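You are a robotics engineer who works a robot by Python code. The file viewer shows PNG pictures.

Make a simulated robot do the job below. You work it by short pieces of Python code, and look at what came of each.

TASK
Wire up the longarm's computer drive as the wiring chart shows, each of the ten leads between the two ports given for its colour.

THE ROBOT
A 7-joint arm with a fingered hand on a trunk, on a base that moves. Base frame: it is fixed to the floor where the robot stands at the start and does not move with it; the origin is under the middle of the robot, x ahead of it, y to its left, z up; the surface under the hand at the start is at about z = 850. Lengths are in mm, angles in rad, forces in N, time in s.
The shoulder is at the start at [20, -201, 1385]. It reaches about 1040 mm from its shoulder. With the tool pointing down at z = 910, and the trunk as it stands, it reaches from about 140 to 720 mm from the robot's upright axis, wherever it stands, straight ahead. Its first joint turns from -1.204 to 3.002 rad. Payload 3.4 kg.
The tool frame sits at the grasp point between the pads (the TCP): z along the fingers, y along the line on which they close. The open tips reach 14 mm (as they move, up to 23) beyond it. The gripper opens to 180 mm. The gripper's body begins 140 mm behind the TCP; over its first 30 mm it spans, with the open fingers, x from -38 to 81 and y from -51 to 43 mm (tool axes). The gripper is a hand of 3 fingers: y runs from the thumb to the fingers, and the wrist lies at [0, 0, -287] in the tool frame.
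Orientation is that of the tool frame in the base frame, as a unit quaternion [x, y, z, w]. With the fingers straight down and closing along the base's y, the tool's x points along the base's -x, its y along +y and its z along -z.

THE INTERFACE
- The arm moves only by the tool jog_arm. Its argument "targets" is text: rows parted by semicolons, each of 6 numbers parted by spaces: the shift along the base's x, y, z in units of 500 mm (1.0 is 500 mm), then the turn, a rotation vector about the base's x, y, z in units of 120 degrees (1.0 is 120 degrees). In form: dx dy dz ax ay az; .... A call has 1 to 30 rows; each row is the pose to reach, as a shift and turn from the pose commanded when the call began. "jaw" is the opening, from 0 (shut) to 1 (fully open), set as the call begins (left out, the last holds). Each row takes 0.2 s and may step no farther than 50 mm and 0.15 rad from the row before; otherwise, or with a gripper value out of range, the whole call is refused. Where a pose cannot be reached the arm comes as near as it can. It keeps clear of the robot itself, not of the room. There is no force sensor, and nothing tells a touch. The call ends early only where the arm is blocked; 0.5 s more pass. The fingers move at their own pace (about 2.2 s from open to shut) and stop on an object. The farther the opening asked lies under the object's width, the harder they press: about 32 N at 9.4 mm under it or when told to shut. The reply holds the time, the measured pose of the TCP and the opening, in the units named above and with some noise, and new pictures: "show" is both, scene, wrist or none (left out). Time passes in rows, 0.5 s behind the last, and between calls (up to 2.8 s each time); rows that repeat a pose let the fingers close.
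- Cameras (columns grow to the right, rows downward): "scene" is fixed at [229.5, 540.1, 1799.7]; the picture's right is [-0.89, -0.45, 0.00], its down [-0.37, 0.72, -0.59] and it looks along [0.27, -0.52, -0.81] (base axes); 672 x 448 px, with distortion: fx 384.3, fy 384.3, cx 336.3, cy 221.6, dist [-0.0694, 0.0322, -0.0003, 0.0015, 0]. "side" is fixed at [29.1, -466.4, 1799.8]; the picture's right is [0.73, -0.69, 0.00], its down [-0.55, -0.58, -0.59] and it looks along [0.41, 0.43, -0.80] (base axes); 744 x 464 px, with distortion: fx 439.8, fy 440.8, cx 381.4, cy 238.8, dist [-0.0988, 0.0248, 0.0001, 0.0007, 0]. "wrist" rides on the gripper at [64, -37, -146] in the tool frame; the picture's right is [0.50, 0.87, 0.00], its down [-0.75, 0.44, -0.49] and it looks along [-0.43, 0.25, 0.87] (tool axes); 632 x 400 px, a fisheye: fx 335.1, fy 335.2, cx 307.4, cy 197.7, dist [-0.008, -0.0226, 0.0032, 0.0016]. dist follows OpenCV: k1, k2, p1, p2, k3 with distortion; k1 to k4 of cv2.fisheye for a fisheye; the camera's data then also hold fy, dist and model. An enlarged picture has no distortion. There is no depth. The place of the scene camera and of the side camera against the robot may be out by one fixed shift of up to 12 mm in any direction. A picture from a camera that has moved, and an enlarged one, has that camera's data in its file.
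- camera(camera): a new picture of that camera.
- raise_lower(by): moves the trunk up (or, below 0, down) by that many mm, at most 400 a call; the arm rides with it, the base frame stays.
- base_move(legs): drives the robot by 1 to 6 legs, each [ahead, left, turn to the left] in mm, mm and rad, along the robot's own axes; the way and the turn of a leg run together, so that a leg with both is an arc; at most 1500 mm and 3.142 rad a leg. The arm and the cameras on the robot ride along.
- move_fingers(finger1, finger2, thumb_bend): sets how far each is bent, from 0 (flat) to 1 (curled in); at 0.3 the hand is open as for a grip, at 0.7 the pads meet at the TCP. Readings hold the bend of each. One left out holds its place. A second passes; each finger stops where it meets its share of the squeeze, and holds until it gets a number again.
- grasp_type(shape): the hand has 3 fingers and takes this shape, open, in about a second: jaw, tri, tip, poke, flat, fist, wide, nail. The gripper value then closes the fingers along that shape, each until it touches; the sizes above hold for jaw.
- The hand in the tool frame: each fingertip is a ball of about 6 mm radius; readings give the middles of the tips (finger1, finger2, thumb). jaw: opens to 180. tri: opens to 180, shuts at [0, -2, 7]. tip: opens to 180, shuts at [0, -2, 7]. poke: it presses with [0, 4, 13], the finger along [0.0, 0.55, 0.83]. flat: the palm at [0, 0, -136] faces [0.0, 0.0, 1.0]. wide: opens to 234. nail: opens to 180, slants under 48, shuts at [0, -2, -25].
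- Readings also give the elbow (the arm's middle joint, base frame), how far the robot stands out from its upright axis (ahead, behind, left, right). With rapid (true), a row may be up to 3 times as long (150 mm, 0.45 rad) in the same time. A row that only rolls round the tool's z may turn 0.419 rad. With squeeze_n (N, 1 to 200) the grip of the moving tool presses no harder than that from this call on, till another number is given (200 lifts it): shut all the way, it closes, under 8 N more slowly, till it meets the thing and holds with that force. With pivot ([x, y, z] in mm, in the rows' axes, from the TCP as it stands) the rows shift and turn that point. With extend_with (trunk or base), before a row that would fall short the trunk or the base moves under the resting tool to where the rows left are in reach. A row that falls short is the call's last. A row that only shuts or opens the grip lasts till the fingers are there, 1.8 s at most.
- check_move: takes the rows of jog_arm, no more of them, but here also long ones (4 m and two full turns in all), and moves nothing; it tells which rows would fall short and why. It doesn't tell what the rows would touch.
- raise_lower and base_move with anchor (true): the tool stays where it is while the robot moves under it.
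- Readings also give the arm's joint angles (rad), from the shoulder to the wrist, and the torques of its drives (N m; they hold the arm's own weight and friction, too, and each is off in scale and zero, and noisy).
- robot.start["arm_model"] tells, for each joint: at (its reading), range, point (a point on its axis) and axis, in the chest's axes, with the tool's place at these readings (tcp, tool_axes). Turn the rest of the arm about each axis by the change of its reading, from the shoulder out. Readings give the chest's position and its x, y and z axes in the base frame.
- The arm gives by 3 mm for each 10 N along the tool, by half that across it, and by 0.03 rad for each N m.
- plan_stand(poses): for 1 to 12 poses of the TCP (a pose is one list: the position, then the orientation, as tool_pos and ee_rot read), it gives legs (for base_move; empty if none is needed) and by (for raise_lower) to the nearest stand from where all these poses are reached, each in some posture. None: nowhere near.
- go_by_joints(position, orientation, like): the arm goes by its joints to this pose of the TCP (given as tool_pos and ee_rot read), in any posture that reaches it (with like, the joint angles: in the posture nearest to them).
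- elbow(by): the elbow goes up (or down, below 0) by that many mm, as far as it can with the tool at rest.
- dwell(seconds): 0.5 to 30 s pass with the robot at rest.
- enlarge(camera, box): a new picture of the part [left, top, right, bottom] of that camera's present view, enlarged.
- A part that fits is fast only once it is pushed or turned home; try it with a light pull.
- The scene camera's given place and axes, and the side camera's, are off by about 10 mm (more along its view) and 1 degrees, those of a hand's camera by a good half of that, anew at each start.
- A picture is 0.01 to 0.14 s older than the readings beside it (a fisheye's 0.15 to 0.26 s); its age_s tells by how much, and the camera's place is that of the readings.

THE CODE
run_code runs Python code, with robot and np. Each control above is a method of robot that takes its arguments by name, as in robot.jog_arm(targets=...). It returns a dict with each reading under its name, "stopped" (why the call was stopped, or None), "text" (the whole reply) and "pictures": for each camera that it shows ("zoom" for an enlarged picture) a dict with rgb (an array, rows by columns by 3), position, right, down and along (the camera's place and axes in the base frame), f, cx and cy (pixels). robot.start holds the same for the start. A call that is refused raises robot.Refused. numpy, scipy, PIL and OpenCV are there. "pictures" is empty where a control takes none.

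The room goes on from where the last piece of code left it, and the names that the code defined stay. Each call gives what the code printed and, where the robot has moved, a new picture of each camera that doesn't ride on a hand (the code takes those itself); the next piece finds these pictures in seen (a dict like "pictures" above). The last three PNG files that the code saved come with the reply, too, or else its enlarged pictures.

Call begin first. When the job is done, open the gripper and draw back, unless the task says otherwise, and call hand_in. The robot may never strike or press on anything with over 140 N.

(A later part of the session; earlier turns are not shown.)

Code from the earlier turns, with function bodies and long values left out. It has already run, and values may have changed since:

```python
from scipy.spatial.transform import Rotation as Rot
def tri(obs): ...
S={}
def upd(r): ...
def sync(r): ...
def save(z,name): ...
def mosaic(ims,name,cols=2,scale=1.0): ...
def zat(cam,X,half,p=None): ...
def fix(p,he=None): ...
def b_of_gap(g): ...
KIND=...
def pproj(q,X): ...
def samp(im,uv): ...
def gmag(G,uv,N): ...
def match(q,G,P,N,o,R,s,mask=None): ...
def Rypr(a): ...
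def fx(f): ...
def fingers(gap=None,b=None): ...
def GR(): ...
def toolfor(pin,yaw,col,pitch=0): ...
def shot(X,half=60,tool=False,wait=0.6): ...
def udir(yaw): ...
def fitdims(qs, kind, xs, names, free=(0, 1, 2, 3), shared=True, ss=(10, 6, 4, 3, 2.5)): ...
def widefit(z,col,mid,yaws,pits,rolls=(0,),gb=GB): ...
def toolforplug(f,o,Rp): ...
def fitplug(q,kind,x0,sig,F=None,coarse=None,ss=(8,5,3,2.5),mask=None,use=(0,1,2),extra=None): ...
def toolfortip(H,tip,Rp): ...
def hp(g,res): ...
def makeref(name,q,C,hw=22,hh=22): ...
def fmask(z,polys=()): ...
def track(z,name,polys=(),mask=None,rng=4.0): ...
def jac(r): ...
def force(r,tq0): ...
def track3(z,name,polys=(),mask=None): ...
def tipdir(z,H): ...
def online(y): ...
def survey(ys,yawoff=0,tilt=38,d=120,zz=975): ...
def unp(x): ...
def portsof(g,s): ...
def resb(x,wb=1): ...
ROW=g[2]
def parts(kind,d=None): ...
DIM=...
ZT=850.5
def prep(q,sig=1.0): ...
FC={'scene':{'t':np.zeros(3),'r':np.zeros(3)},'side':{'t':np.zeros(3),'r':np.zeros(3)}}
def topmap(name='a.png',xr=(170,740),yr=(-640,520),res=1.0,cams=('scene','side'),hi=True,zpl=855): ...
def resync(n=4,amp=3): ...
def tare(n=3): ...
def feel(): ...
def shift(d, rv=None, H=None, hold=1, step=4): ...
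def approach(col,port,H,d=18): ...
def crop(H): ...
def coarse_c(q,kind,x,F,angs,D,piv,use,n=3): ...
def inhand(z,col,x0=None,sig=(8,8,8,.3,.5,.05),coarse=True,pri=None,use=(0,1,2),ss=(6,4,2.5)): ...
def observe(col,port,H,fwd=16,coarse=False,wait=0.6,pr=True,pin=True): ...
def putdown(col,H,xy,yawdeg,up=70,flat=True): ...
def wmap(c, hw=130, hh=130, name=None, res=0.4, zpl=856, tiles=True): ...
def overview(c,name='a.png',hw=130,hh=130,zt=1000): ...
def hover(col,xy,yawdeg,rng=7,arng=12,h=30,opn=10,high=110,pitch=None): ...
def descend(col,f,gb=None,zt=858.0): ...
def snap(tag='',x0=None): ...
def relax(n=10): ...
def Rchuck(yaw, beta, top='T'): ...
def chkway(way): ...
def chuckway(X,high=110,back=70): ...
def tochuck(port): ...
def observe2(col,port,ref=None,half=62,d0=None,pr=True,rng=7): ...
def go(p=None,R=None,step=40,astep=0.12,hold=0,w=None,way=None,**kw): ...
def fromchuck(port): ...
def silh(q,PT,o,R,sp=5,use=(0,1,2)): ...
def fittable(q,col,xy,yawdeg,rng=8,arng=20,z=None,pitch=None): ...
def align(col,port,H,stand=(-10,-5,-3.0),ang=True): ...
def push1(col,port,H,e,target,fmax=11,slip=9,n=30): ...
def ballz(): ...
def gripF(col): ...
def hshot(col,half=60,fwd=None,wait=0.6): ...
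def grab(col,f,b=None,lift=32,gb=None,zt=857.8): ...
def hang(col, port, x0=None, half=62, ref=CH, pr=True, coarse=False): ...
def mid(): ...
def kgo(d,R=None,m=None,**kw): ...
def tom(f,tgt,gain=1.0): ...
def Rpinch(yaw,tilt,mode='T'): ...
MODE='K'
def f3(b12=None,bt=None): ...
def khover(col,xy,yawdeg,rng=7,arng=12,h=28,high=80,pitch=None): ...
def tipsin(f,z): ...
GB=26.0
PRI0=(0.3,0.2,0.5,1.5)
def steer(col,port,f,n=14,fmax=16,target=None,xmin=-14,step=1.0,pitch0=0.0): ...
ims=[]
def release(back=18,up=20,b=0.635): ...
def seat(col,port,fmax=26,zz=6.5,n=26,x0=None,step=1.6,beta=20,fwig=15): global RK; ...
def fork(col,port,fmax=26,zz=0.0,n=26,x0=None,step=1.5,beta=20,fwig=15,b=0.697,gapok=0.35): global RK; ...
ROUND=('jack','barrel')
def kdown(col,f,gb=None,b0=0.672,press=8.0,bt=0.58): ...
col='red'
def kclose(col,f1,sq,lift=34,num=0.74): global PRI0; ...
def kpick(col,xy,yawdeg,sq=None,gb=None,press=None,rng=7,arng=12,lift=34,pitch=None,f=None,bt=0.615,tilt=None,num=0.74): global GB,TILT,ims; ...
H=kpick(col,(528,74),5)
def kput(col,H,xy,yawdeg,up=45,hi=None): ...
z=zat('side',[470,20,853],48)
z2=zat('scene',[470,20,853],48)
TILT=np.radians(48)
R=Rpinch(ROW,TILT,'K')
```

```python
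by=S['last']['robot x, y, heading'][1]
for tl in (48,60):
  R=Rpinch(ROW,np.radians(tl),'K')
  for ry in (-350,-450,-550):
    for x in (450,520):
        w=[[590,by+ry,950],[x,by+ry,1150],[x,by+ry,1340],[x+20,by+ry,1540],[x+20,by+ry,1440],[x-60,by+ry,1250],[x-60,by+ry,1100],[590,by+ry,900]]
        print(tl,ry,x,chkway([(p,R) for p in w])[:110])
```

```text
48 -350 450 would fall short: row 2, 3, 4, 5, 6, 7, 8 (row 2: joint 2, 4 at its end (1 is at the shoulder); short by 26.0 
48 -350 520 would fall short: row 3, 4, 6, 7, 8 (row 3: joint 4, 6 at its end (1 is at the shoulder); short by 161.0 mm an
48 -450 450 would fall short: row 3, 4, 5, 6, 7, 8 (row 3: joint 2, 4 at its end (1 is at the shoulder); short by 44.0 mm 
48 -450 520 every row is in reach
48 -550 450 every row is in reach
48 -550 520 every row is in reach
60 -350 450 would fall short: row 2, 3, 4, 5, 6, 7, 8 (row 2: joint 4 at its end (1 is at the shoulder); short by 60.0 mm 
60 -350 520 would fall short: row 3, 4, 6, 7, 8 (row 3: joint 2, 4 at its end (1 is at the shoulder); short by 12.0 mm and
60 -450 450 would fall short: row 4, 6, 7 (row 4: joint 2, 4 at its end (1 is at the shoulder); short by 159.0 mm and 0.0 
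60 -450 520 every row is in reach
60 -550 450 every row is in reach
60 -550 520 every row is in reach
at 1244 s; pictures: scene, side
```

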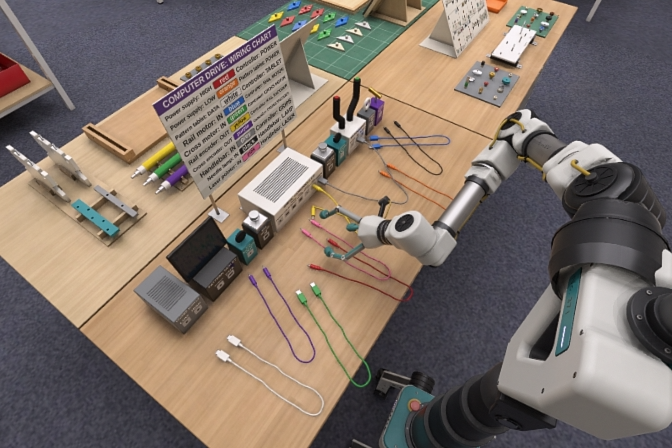

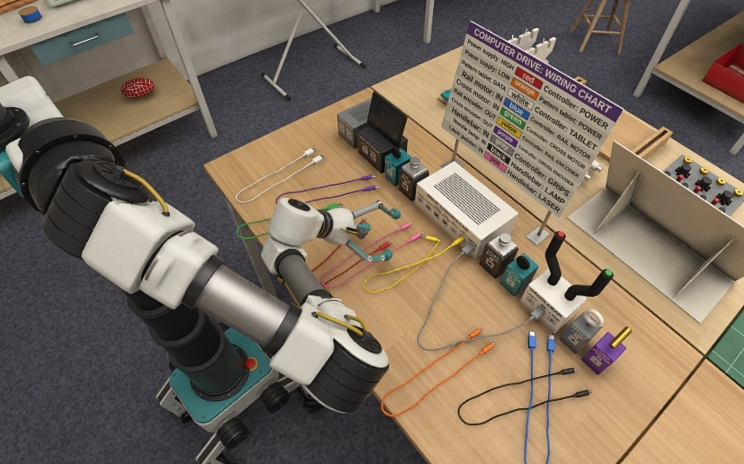

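```python
topmap('a.png',xr=(170,800),yr=(250,950),cams=('scene',))
print(S['last']['text'])
```

```text
time: 1243.9
tool_pos: [503.6, 16.5, 924.6]
ee_rot: [-0.583, 0.703, -0.314, 0.26]
width: 72.3
shape: fingers
bend: [0.51, 0.5, 0.5]
fingertips: [[42.7, 24.9, 8.1], [-44.3, 25.3, 8.4], [0.2, -50.8, 6.8]]
joint angles: [0.672, 1.068, -1.607, 2.246, -0.195, -1.332, -1.354]
joint torques: [10.1, 10.99, 6.76, 3.66, -1.35, -0.22, 0.04]
elbow: [154.6, -262.3, 1205.1]
trunk travel left (down, up): [-481.0, 62.0]
robot x, y, heading: [-1.5, 262.1, 0.006]
stands out: [552.0, 271.0, 258.0, 596.0]
chest position: [1.4, 253.7, 1374.5]
chest axes: [[1.0, 0.0012, -0.0038], [-0.0011, 1.0, 0.0048], [0.0038, -0.0048, 1.0]]
at 1244 s; pictures: a.png
```

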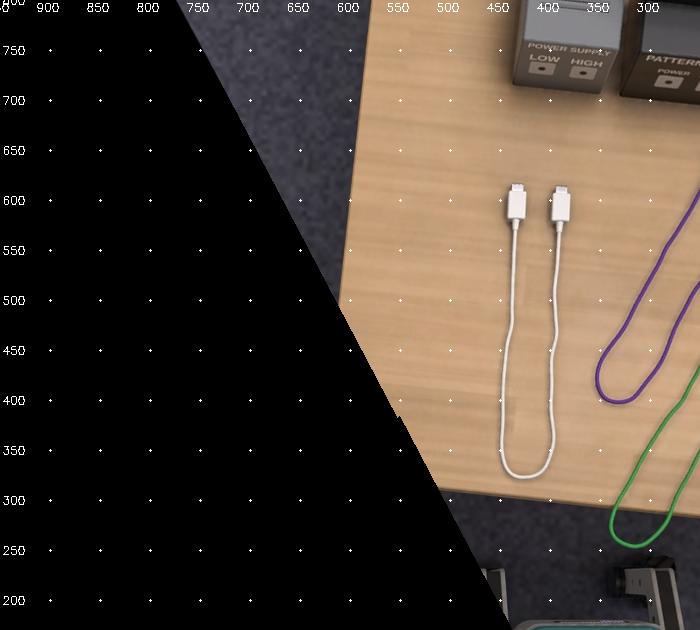

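```python
def stance(y,x=0.0,safe=True):
    if safe and (S['p'][2]<955 or S['p'][0]>570):
        go(np.r_[S['p'][:2],max(S['p'][2],965)],step=20); go(np.r_[min(S['p'][0],560),S['p'][1:]])
    r=upd(robot.dwell(seconds=0.5)); bx,by,h=r['robot x, y, heading']; d=Rot.from_rotvec([0,0,-h]).apply([x-bx,y-by,0])
    r=upd(robot.base_move(legs=[[float(d[0]),float(d[1]),float(-h)]])); 
    if r['stopped']: print('BASE',r['stopped'])
    r=upd(robot.dwell(seconds=1.0)); sync(r); print('base',r['robot x, y, heading'],'tool',r['tool_pos'],'elbow',r['elbow'])
    return r
go([520,-200,980]); stance(560); print(resync())
col='pink'
H=kpick(col,(612,20),-9)
```

```text
base [3.8, 555.6, -0.0] tool [522.2, 86.7, 977.6] elbow [43.5, -29.8, 1353.7]
[-0.47  6.25  0.33]
hover [610.21  19.27 856.45] ypr [-14.39  -0.02   0.  ] good 0.98 rms 0.36 sync [-0.22  1.88  1.28] elbow [85.8, -16.9, 1296.8]
down [608.61  19.32 856.44] ypr [-14.32   0.09  -0.01] good 0.89 rms 0.40 [[-21.9, -13.3, -0.3], [-19.8, 14.1, 0.2]]  -1.0 -3.7 -3.2 -11.6
closed [[9.6, 3.1, 3.9], [-11.0, 4.0, 5.3]] [-0.2 -0.3  0. ]
held [23.05  1.55  2.87] ypr [ 1.91 -1.8  -0.  ] good 0.79 rms 0.41 [0.8 2.1] balls [0.5 0.7 4.1] [[9.6, 3.1, 3.9], [-11.0, 4.0, 5.3]] [0.69, 0.68]
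at 1277 s; pictures: scene, side, a.png
```

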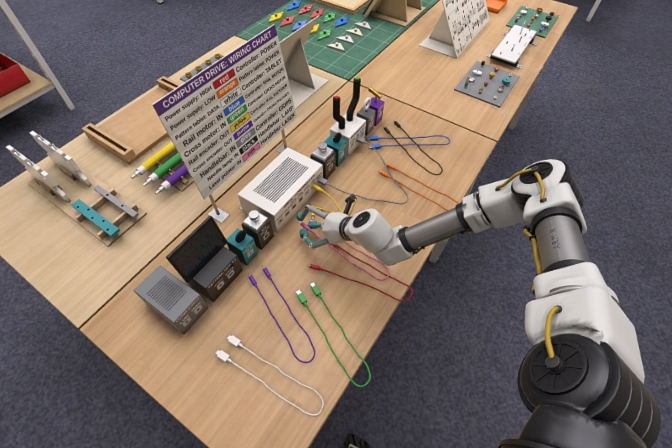

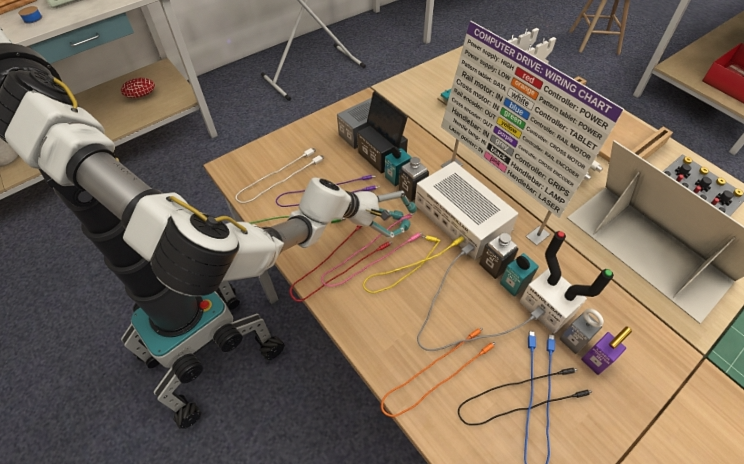

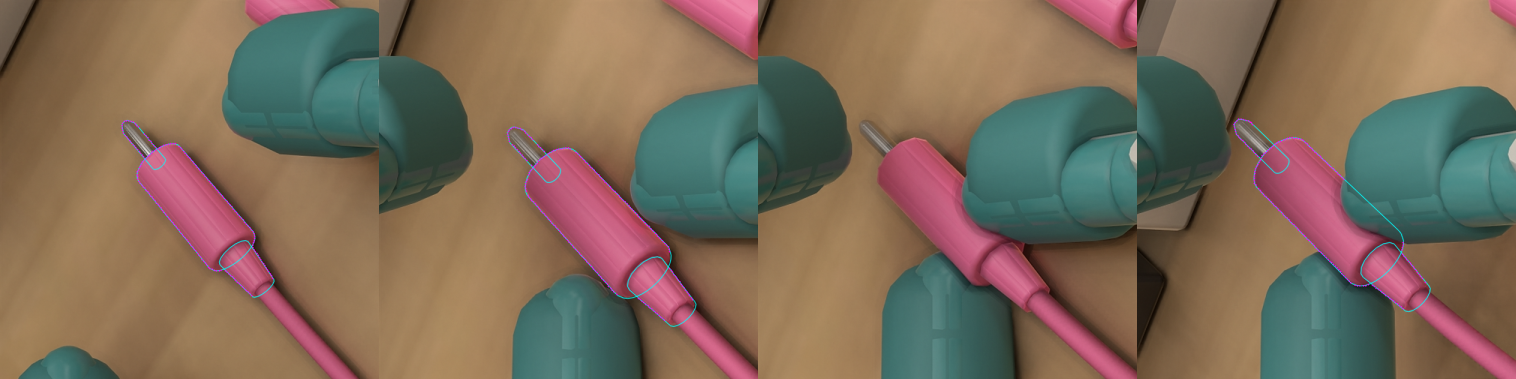

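```python
def path(pts,R=None,step=20,**kw):
    R=R or Rpinch(ROW,TILT,'K'); way=[(np.array(p,float),R) for p in pts]; t=chkway(way)
    if not t.startswith('every'): print(t); raise Exception('reach')
    return go(way=way,step=step,astep=0.06,**kw)
def held(col,H,coarse=True):
    p,z=hshot(col); H2=inhand(z,col,H['x'],pri=H.get('pri'),coarse=coarse); H2['pri']=H.get('pri'); H2['full']=p; print('held',fx(H2),S['last']['fingertips'][:2]); return H2
path([[560,28,960],[480,30,1110],[465,15,1280]]); H=held(col,H); a1=zat('side',[480,10,1000],110)
path([[490,-5,1420],[510,-15,1520]],step=15); H=held(col,H); a2=zat('side',[510,-15,950],110)
mosaic([a1,a2,H['im']],'a.png',cols=3,scale=0.7)
```

```text
held [22.92  1.74  5.89] ypr [ 2.59 -9.52 -0.  ] good 0.71 rms 0.43 [[9.6, 3.1, 3.9], [-10.7, 4.7, 5.5]]
held [25.47 -4.55 10.7 ] ypr [-11.17 -13.57  -0.  ] good 0.12 rms 0.56 [[2.5, -5.2, -0.1], [-4.0, 0.4, 2.7]]
at 1287 s; pictures: scene, side, a.png
```

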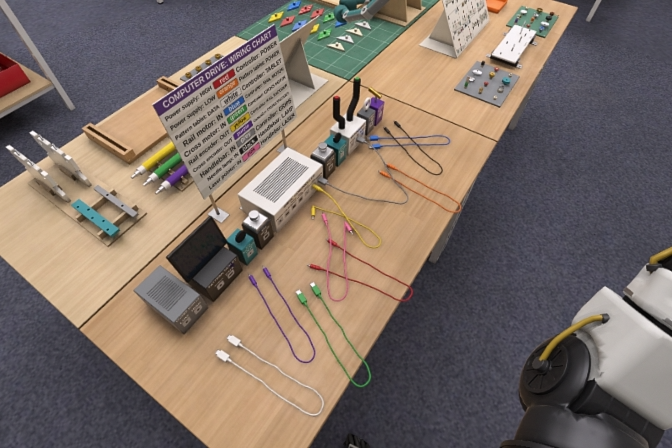

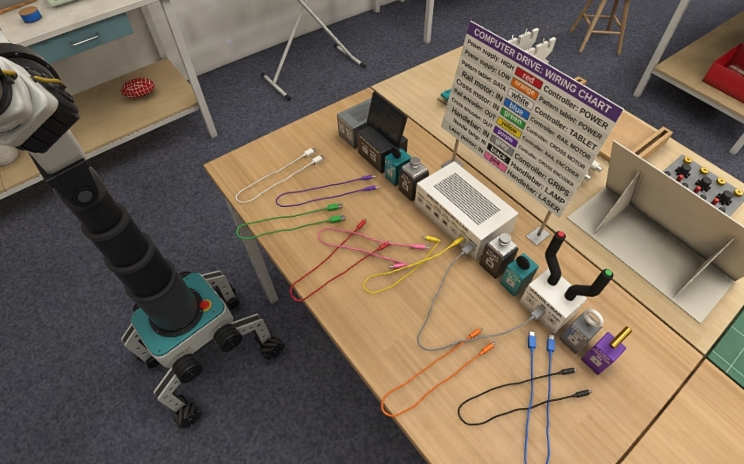

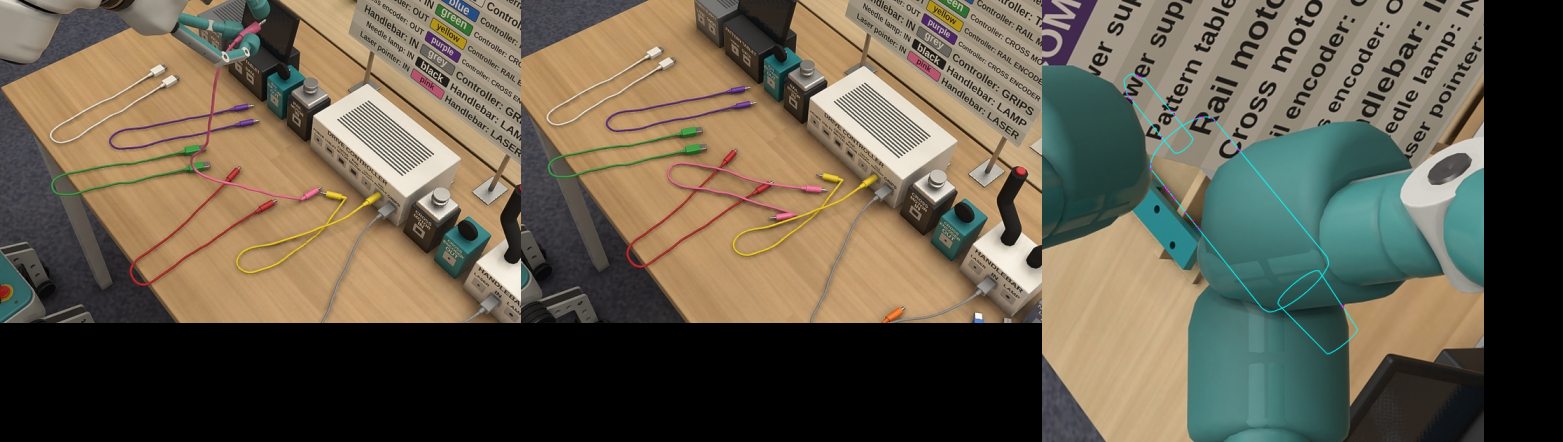

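```python
MISHAP=['pink lead slipped ~55 cm above table and fell on it']
f3(0.56,0.56); path([[520,-15,1250],[520,-15,1080]],step=40)
z=zat('scene',[520,20,853],62); z2=zat('side',[520,20,853],62); mosaic([z,z2],'b.png')
topmap('a.png',xr=(220,720),yr=(-260,300),res=0.7)
```

```text
at 1292 s; pictures: scene, side, b.png, a.png
```

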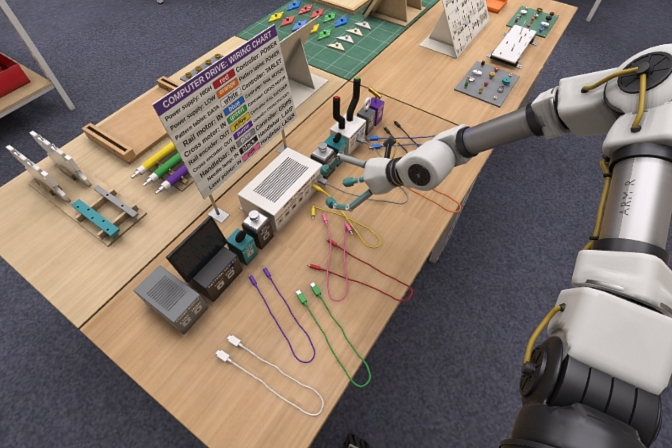

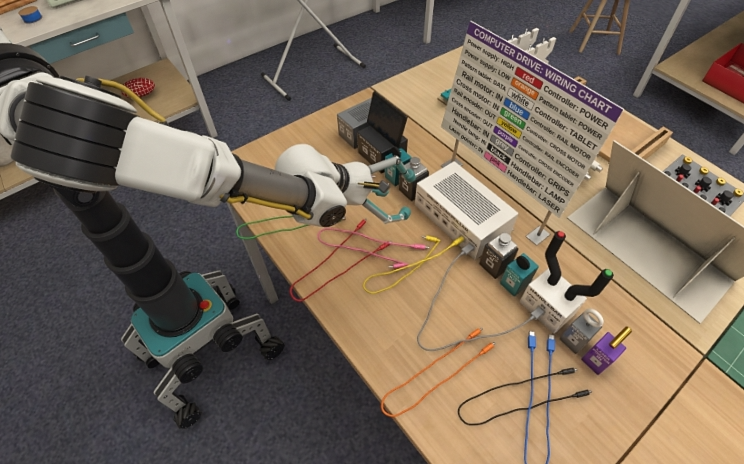

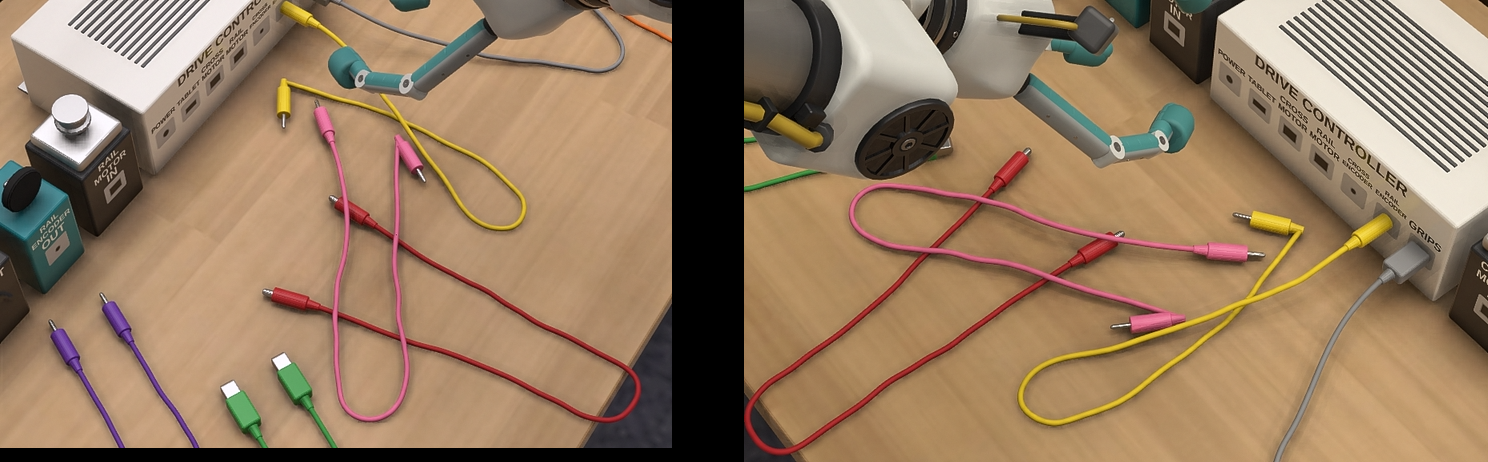

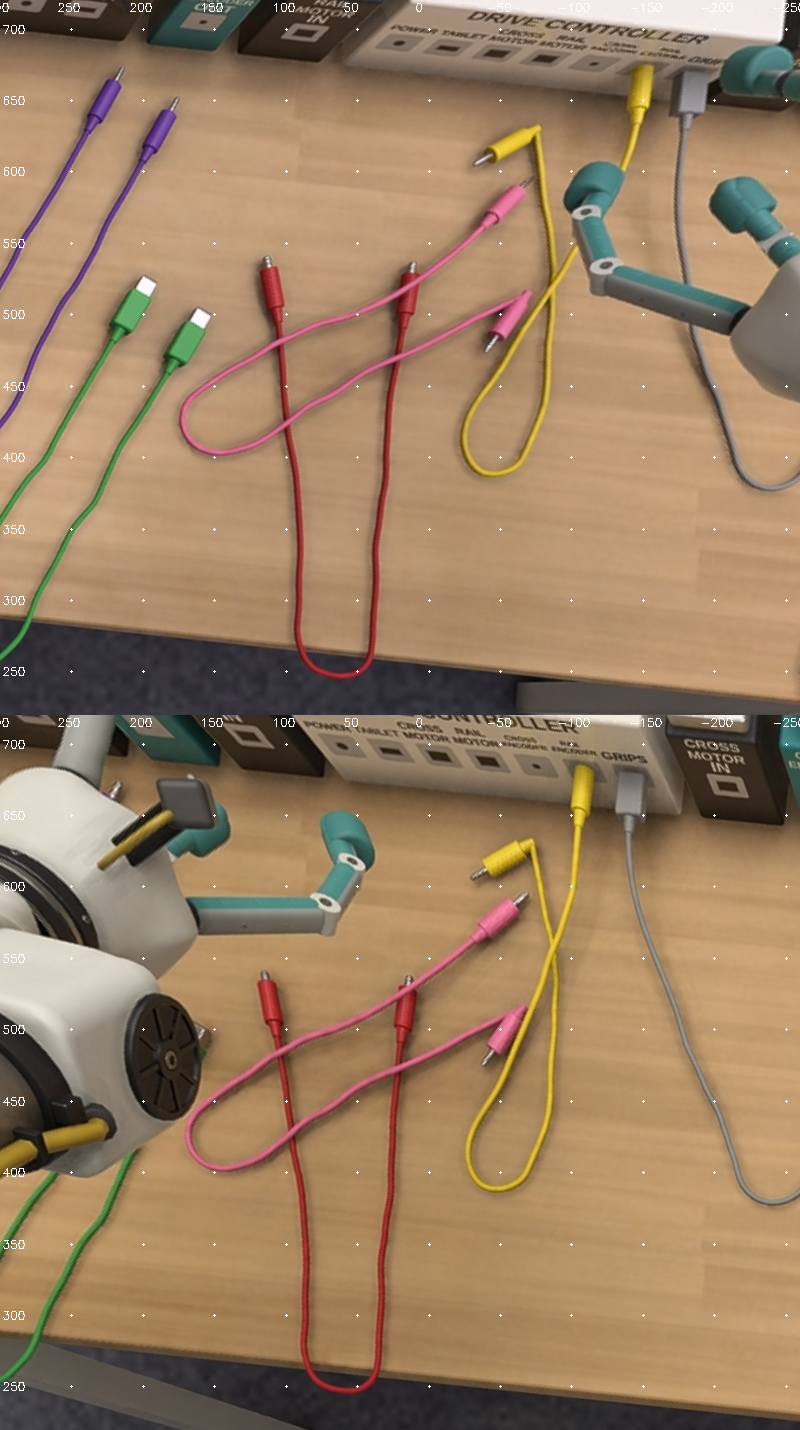

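```python
def tomode(mode,P=None):
    global MODE,TILT
    by=S['last']['robot x, y, heading'][1]
    P=np.array([550,np.clip(S['p'][1],by-560,by-380),1000.]) if P is None else np.array(P,float)
    cur='K' if S['R'].apply([0,1,0])[2]<0 else 'T'
    if cur!=mode:
        Rm=Rpinch(ROW,np.radians(45),'T'); Rs=[Rm,Rm*Rot.from_rotvec([0,0,-np.pi/2]),Rm*Rot.from_rotvec([0,0,-np.pi*0.999])]
        if mode=='T': Rs=Rs[::-1]
        way=[(np.r_[S['p'][:2],max(S['p'][2],P[2]-20)],S['R'])]+[(P,R) for R in Rs]; t=chkway(way)
        if not t.startswith('every'): print(t); raise Exception('reach')
        go(way=way,astep=0.14,step=30)
    MODE=mode
    tb=S['last']['bend'][2]
    if mode=='T' and tb<0.9: f3(0.55); f3(None,1.0); upd(robot.dwell(seconds=0.8))
    if mode=='K' and tb>0.8: f3(0.55); f3(None,0.56); upd(robot.dwell(seconds=0.8))
def tpick(col,xy,yawdeg,sq=17,gb=18,tilt=30,rng=7,arng=12,pitch=None,lift=32,f=None):
    global GB,TILT,PRI0
    tomode('T'); S['gw']=None; GB=gb; TILT=np.radians(tilt); PRI0=(0,-2.5,0.7,1.5)
    f=f or hover(col,xy,yawdeg,rng=rng,arng=arng,pitch=pitch)
    if f['good']<0.45: save(f['im'],'a.png'); raise Exception('poor fit')
    go(hold=1,squeeze_n=sq); H=grab(col,f,b=0.72,lift=lift); H['pri']=PRI0; H['from']=f
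    mosaic([f['im'],H['im']],'a.png',scale=0.7); return H
H=tpick('pink',(587,-64),-47,tilt=22,rng=8,arng=16)
```

```text
hover [586.07 -60.89 856.45] ypr [-42.67   0.06  -0.02] good 0.49 rms 0.60 sync [-0.03 -0.49 -0.76] elbow [129.3, 25.3, 1205.9]
held [12.98 -0.95 -2.96] ypr [-0.54  6.28 -0.  ] good 0.68 rms 0.44 [-0.8 -1.5] [[9.7, 2.9, 5.7], [-10.9, 3.5, 5.6]] [0.69, 0.68]
at 1318 s; pictures: scene, side, a.png
```

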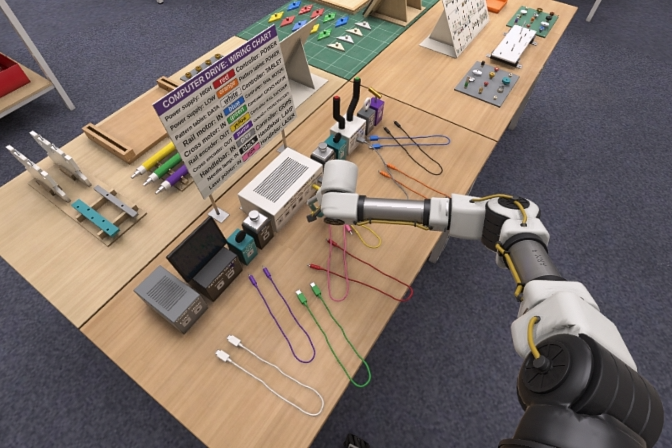

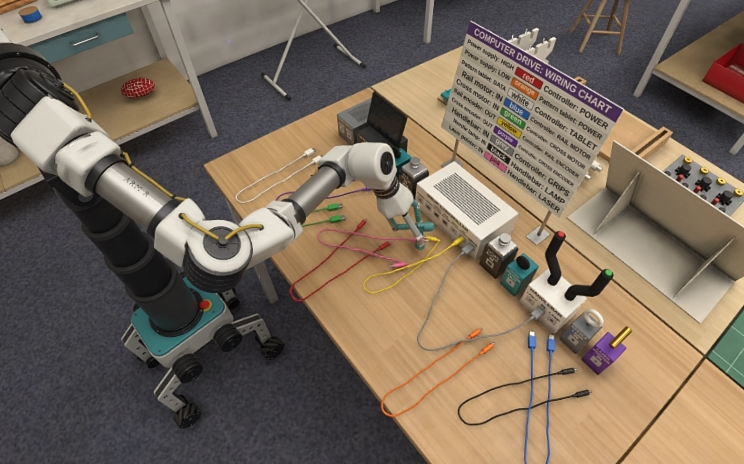

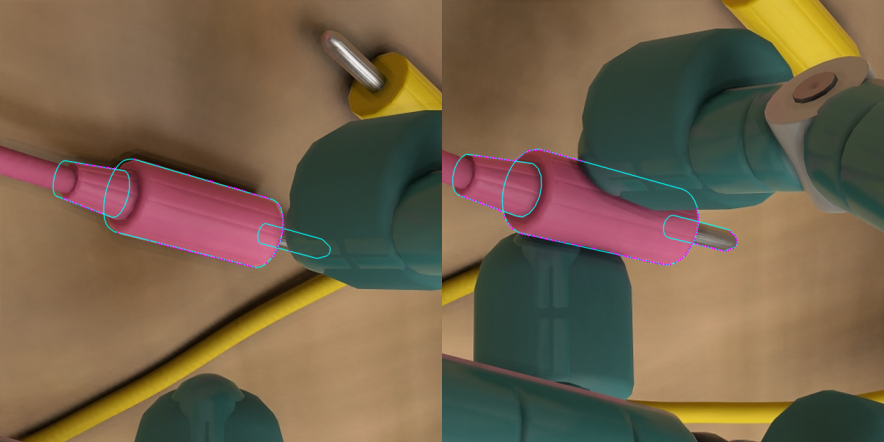

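```python
col='pink'; Rc=Rpinch(np.radians(-35),TILT,'T'); ims=[]
for p in ([555,-30,960],[510,30,1100],[490,50,1220],[490,30,1330],[495,0,1420],[500,-30,1490]):
    path([p],Rc,step=14); H=held(col,H); ims.append(H['im'])
    if H['good']<0.3: break
a2=zat('side',[500,-30,950],110); save(a2['rgb'],'b.png')
mosaic(ims,'a.png',cols=3,scale=0.6)
```

```text
held [13.03 -1.12 -2.74] ypr [-0.98  5.52 -0.  ] good 0.68 rms 0.43 [[9.7, 2.9, 5.7], [-10.9, 3.5, 5.6]]
held [13.12 -1.12 -1.97] ypr [-0.9   2.84  0.  ] good 0.70 rms 0.42 [[9.7, 2.9, 5.7], [-10.9, 3.5, 5.6]]
held [13.06 -0.93 -1.4 ] ypr [-0.47  1.46 -0.  ] good 0.70 rms 0.41 [[9.7, 2.9, 5.7], [-10.9, 3.5, 5.6]]
held [13.23 -1.18 -1.21] ypr [-0.98  0.06 -0.  ] good 0.70 rms 0.41 [[9.7, 2.9, 5.7], [-10.9, 3.5, 5.6]]
held [13.2  -1.14 -0.12] ypr [-1.07 -3.64  0.  ] good 0.66 rms 0.46 [[9.7, 2.9, 5.7], [-11.1, 1.9, 6.0]]
held [13.06 -1.09  0.4 ] ypr [-1.26 -5.    0.  ] good 0.68 rms 0.42 [[9.7, 2.9, 5.7], [-11.1, 1.9, 6.0]]
at 1342 s; pictures: scene, side, b.png, a.png
```

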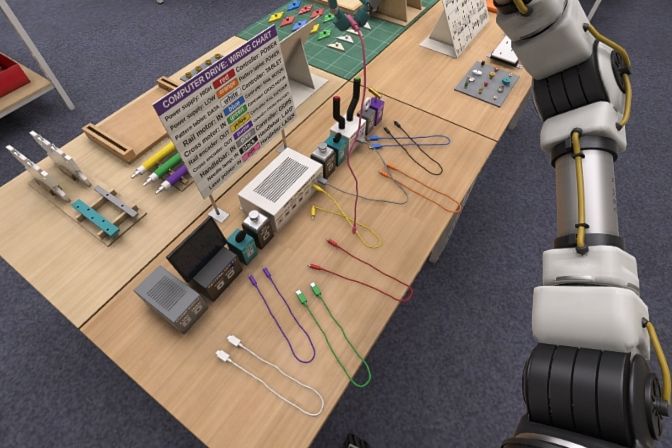

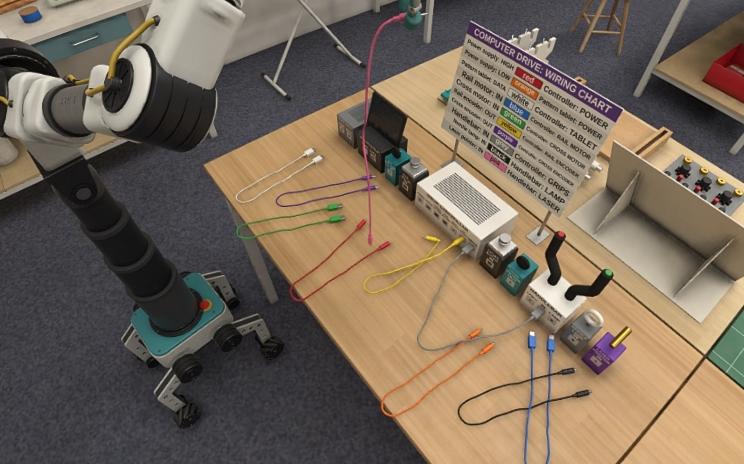

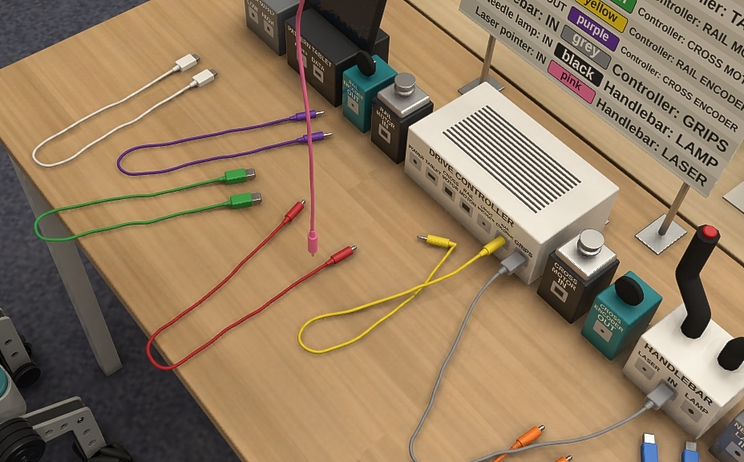

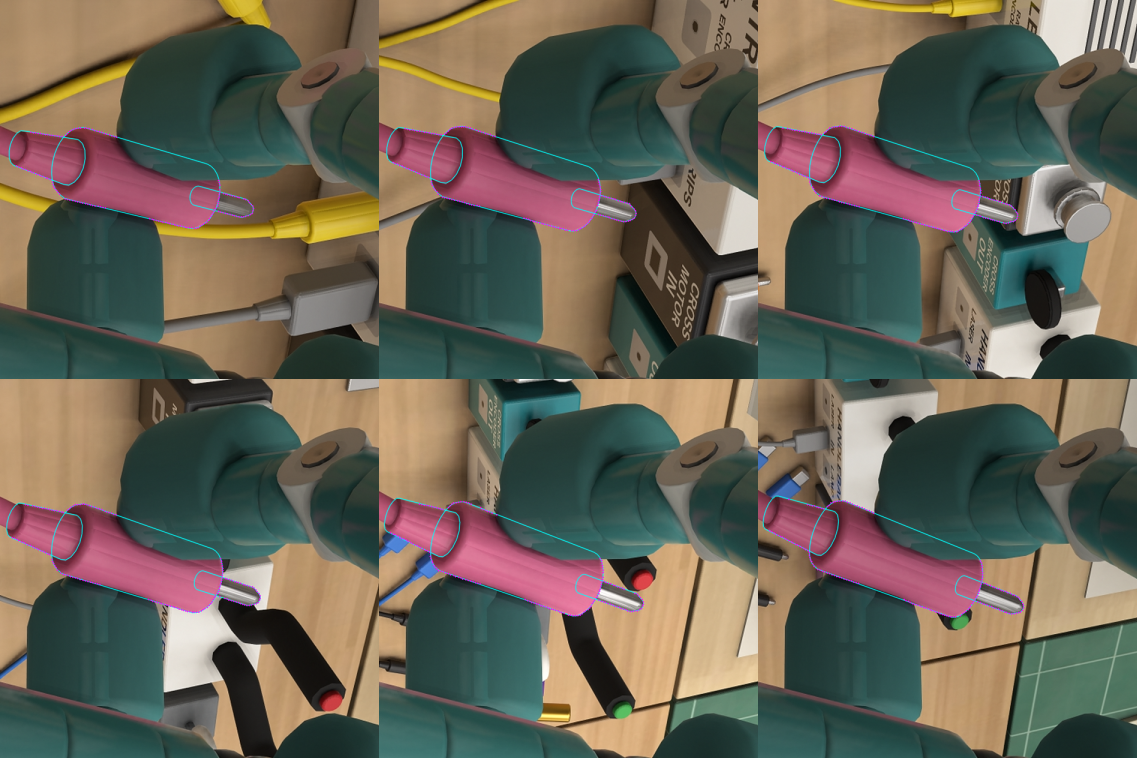

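```python
print(FC)
Rc=Rpinch(ROW,TILT,'T'); path([[520,-20,1500]],Rc,step=10)
r=stance(-85,safe=False); robot.dwell(seconds=3); print(resync()); H=held(col,H)
a1=zat('scene',[450,-660,900],50); a2=zat('side',[450,-660,900],70); mosaic([a1,a2],'a.png')
```

```text
{'scene': {'t': array([-11.25,  -0.69, -13.13]), 'r': array([-0.01,  0.01, -0.02])}, 'side': {'t': array([-4.16, -3.07, 16.38]), 'r': array([0.  , 0.01, 0.  ])}}
base [2.2, -83.5, 0.001] tool [520.7, -653.1, 1503.8] elbow [145.6, -625.4, 1513.9]
[-0.79 -6.03 -2.44]
held [11.95 -1.27  4.99] ypr [ -2.25 -20.05   0.  ] good 0.73 rms 0.39 [[9.7, 2.9, 5.7], [-11.1, 1.9, 6.0]]
at 1356 s; pictures: scene, side, a.png
```

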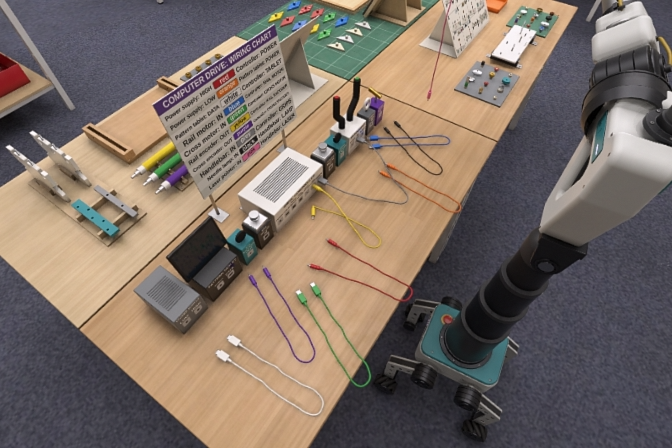

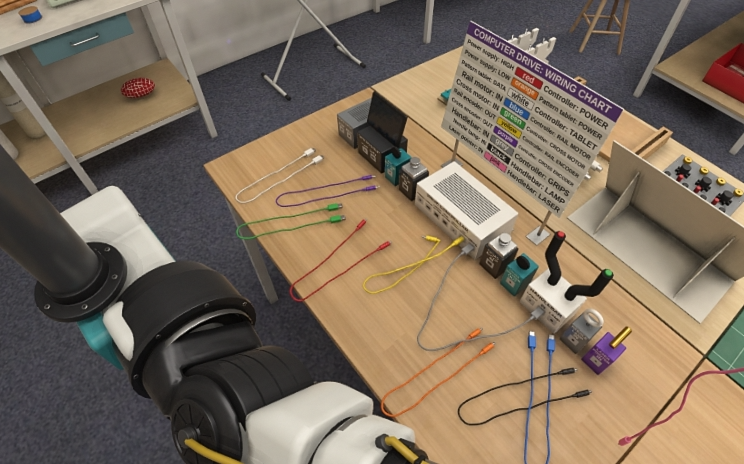

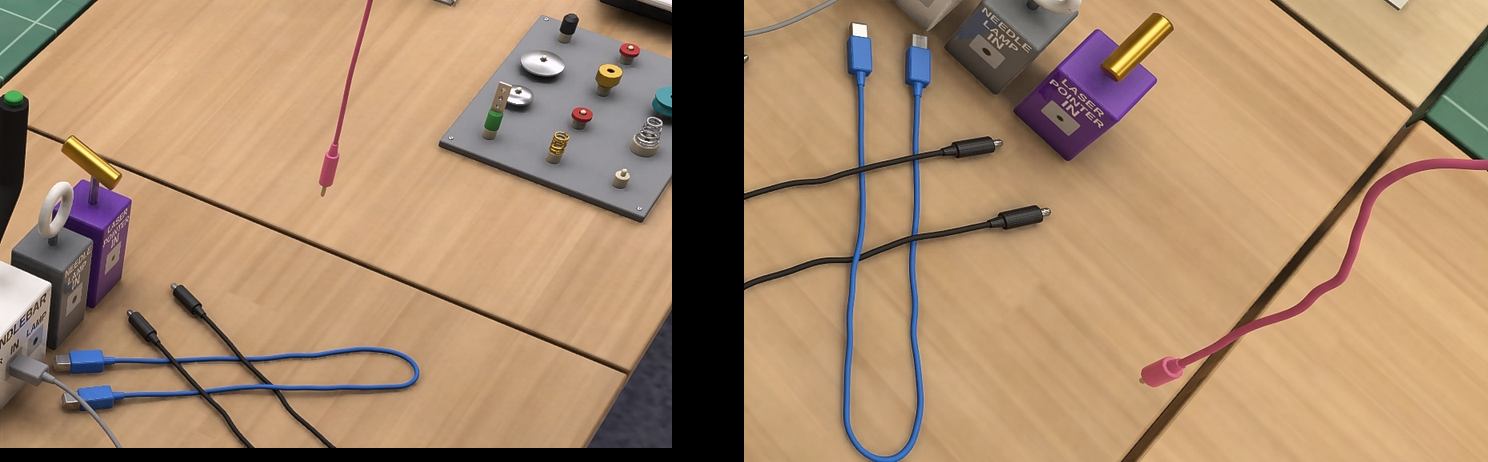

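```python
X,er=tri([(fix(a1,FC['scene']),[323,197]),(fix(a2,FC['side']),[396,383])]); print(X,er,S['p'],X-S['p'])
off=X-S['p']
def laypath(tipxy,off,turnx,endxy,Rc):
    # hand path that stands the hanging plug at tipxy and lays the lead in a U towards the robot
    z0=ZT-off[2]; x0,y0=tipxy[0]-off[0],tipxy[1]-off[1]; y1=endxy[1]
    return [[x0,y0,z0+25],[x0-8,y0,z0],[x0-45,y0,z0-35],[x0-110,y0,z0-90],[turnx+40,y0,z0-170],[turnx,y0*0.7+0.3*y1,z0-250],[turnx+10,y1,z0-330],[turnx+70,y1,z0-420],[endxy[0]-50,y1,z0-500],[endxy[0]-18,y1,ZT+45]]
pts=laypath((555,-662),off,390,(560,-618),Rc); print(np.round(pts)); print(chkway([(np.array(p),Rc) for p in pts]))
```

```text
[ 471.56 -654.37  929.15] [0.54, 0.54] [ 519.91 -659.13 1501.36] [ -48.35    4.76 -572.21]
[[ 603. -667. 1448.]
 [ 595. -667. 1423.]
 [ 558. -667. 1388.]
 [ 493. -667. 1333.]
 [ 430. -667. 1253.]
 [ 390. -652. 1173.]
 [ 400. -618. 1093.]
 [ 460. -618. 1003.]
 [ 510. -618.  923.]
 [ 542. -618.  896.]]
every row is in reach
at 1356 s; pictures: scene, side
```

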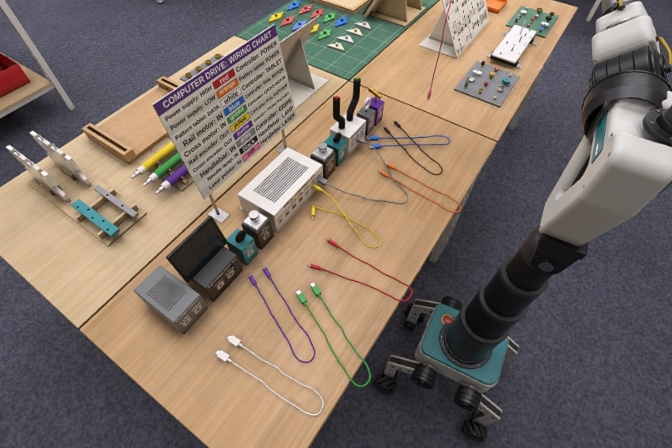

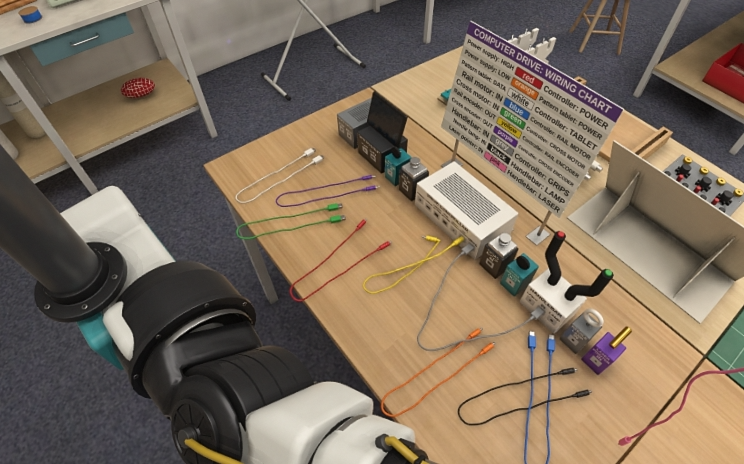

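```python
pts=laypath((575,-660),off,390,(560,-618),Rc); ims=[]
path(pts[:1],Rc,step=10,hold=3); robot.dwell(seconds=2); path(pts[1:4],Rc,step=8); ims.append(zat('scene',[470,-640,880],50))
path(pts[4:7],Rc,step=12); ims.append(zat('scene',[470,-640,880],50))
path(pts[7:],Rc,step=12); ims.append(zat('scene',[470,-640,880],50)); H=held(col,H); ims.append(H['im'])
mosaic(ims,'a.png',scale=0.9)
```

```text
held [12.56 -1.91  3.87] ypr [ -3.72 -16.77   0.  ] good 0.70 rms 0.48 [[9.7, 2.9, 5.7], [-11.1, 1.9, 6.0]]
at 1379 s; pictures: scene, side, a.png
```

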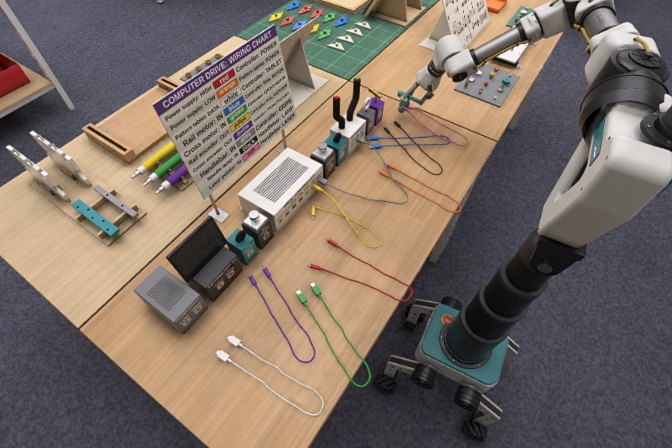

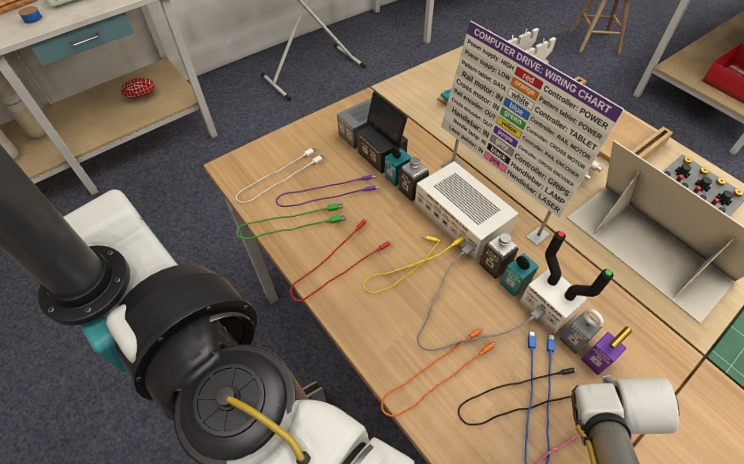

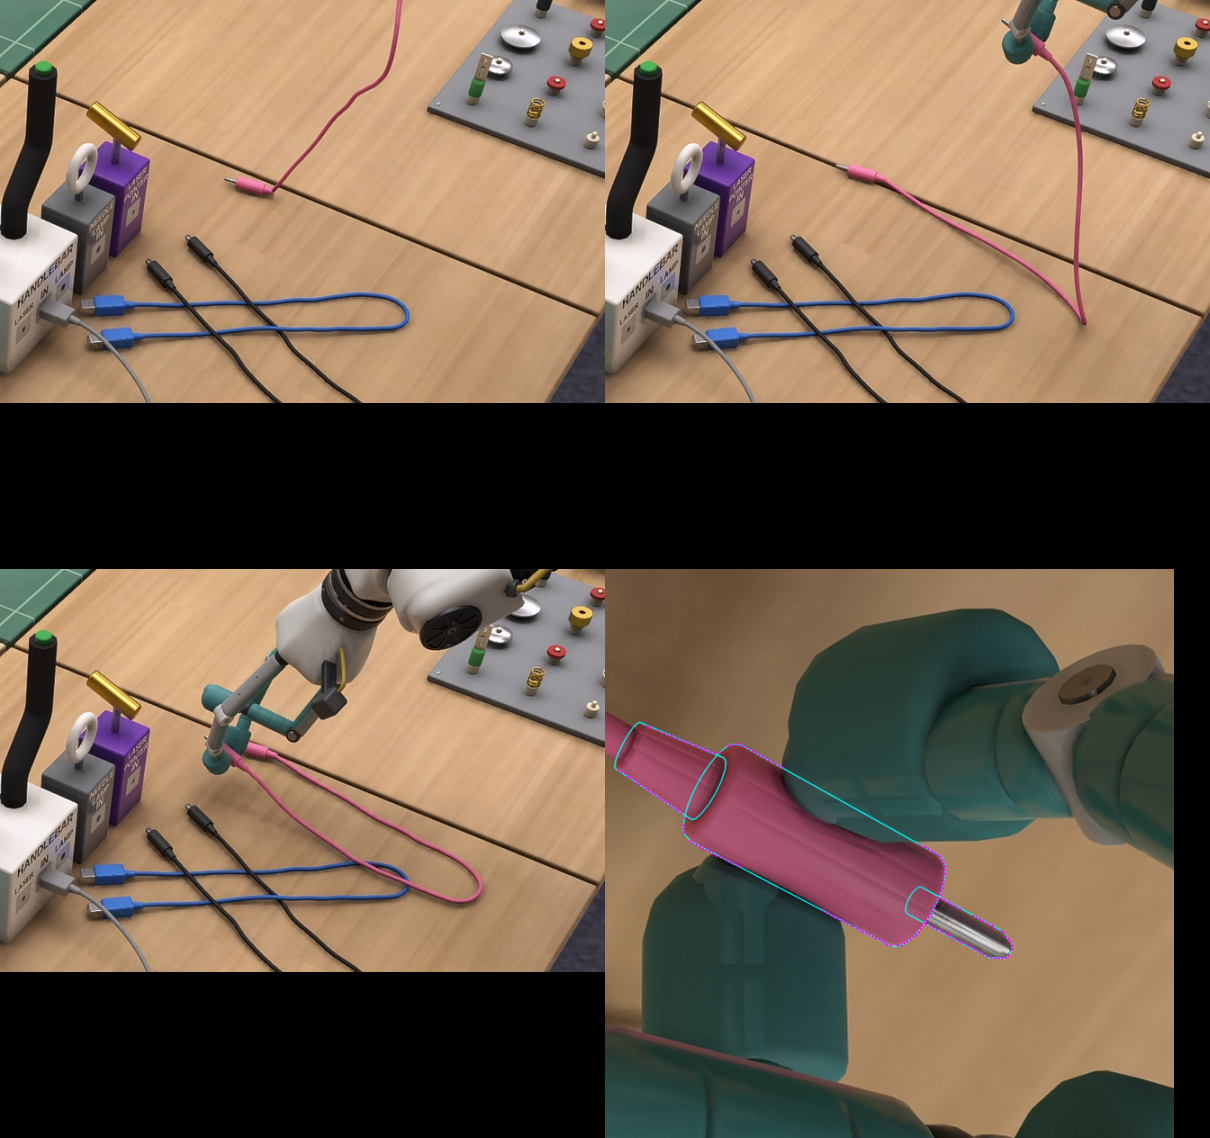

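```python
putdown(col,H,(565,-630),-8,up=70)
col='black'
H=tpick(col,(577,-517),-35,tilt=25,rng=8,arng=12)
```

```text
hover [ 578.95 -520.26  856.44] ypr [-34.15   0.01   0.01] good 0.54 rms 0.47 sync [-0.59  0.45 -0.36] elbow [200.8, -623.5, 1336.1]
held [12.77  0.08 -3.99] ypr [0.14 1.23 0.  ] good 0.54 rms 0.49 [ 0.  -3.7] [[9.5, 2.7, 6.5], [-10.2, 1.6, 6.4]] [0.69, 0.69]
at 1401 s; pictures: scene, side, a.png
```

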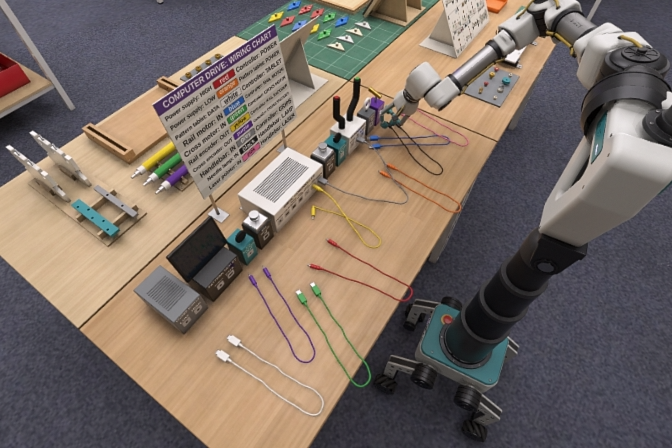

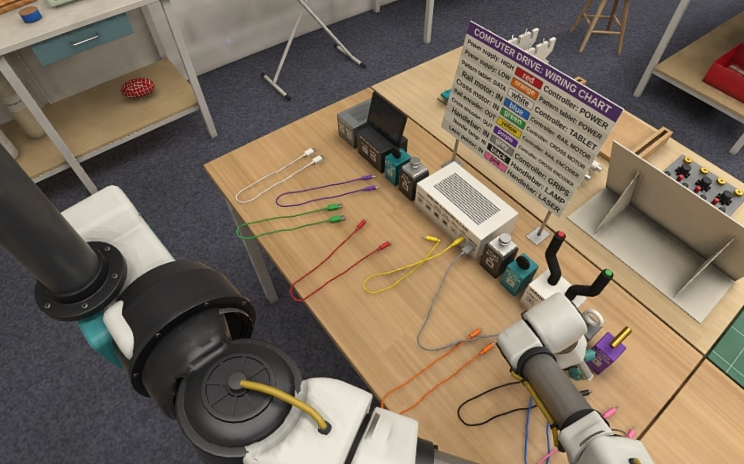

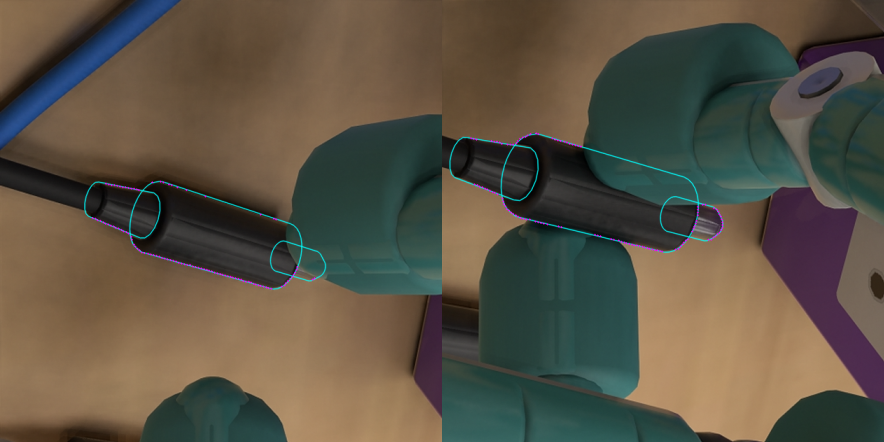

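```python
Rc=Rpinch(np.radians(-15),TILT,'T'); path([[540,-495,960],[490,-400,960]],Rc,step=12)
H=held(col,H); putdown(col,H,(505,-395),-3,up=110)
a1=zat('scene',[450,-480,860],42); a2=zat('side',[450,-480,860],80); mosaic([a1,a2],'a.png')
```

```text
held [12.46  0.06 -3.46] ypr [-0.76  0.16  0.  ] good 0.65 rms 0.48 [[9.5, 2.7, 6.5], [-9.3, 1.8, 6.1]]
at 1413 s; pictures: scene, side, a.png
```

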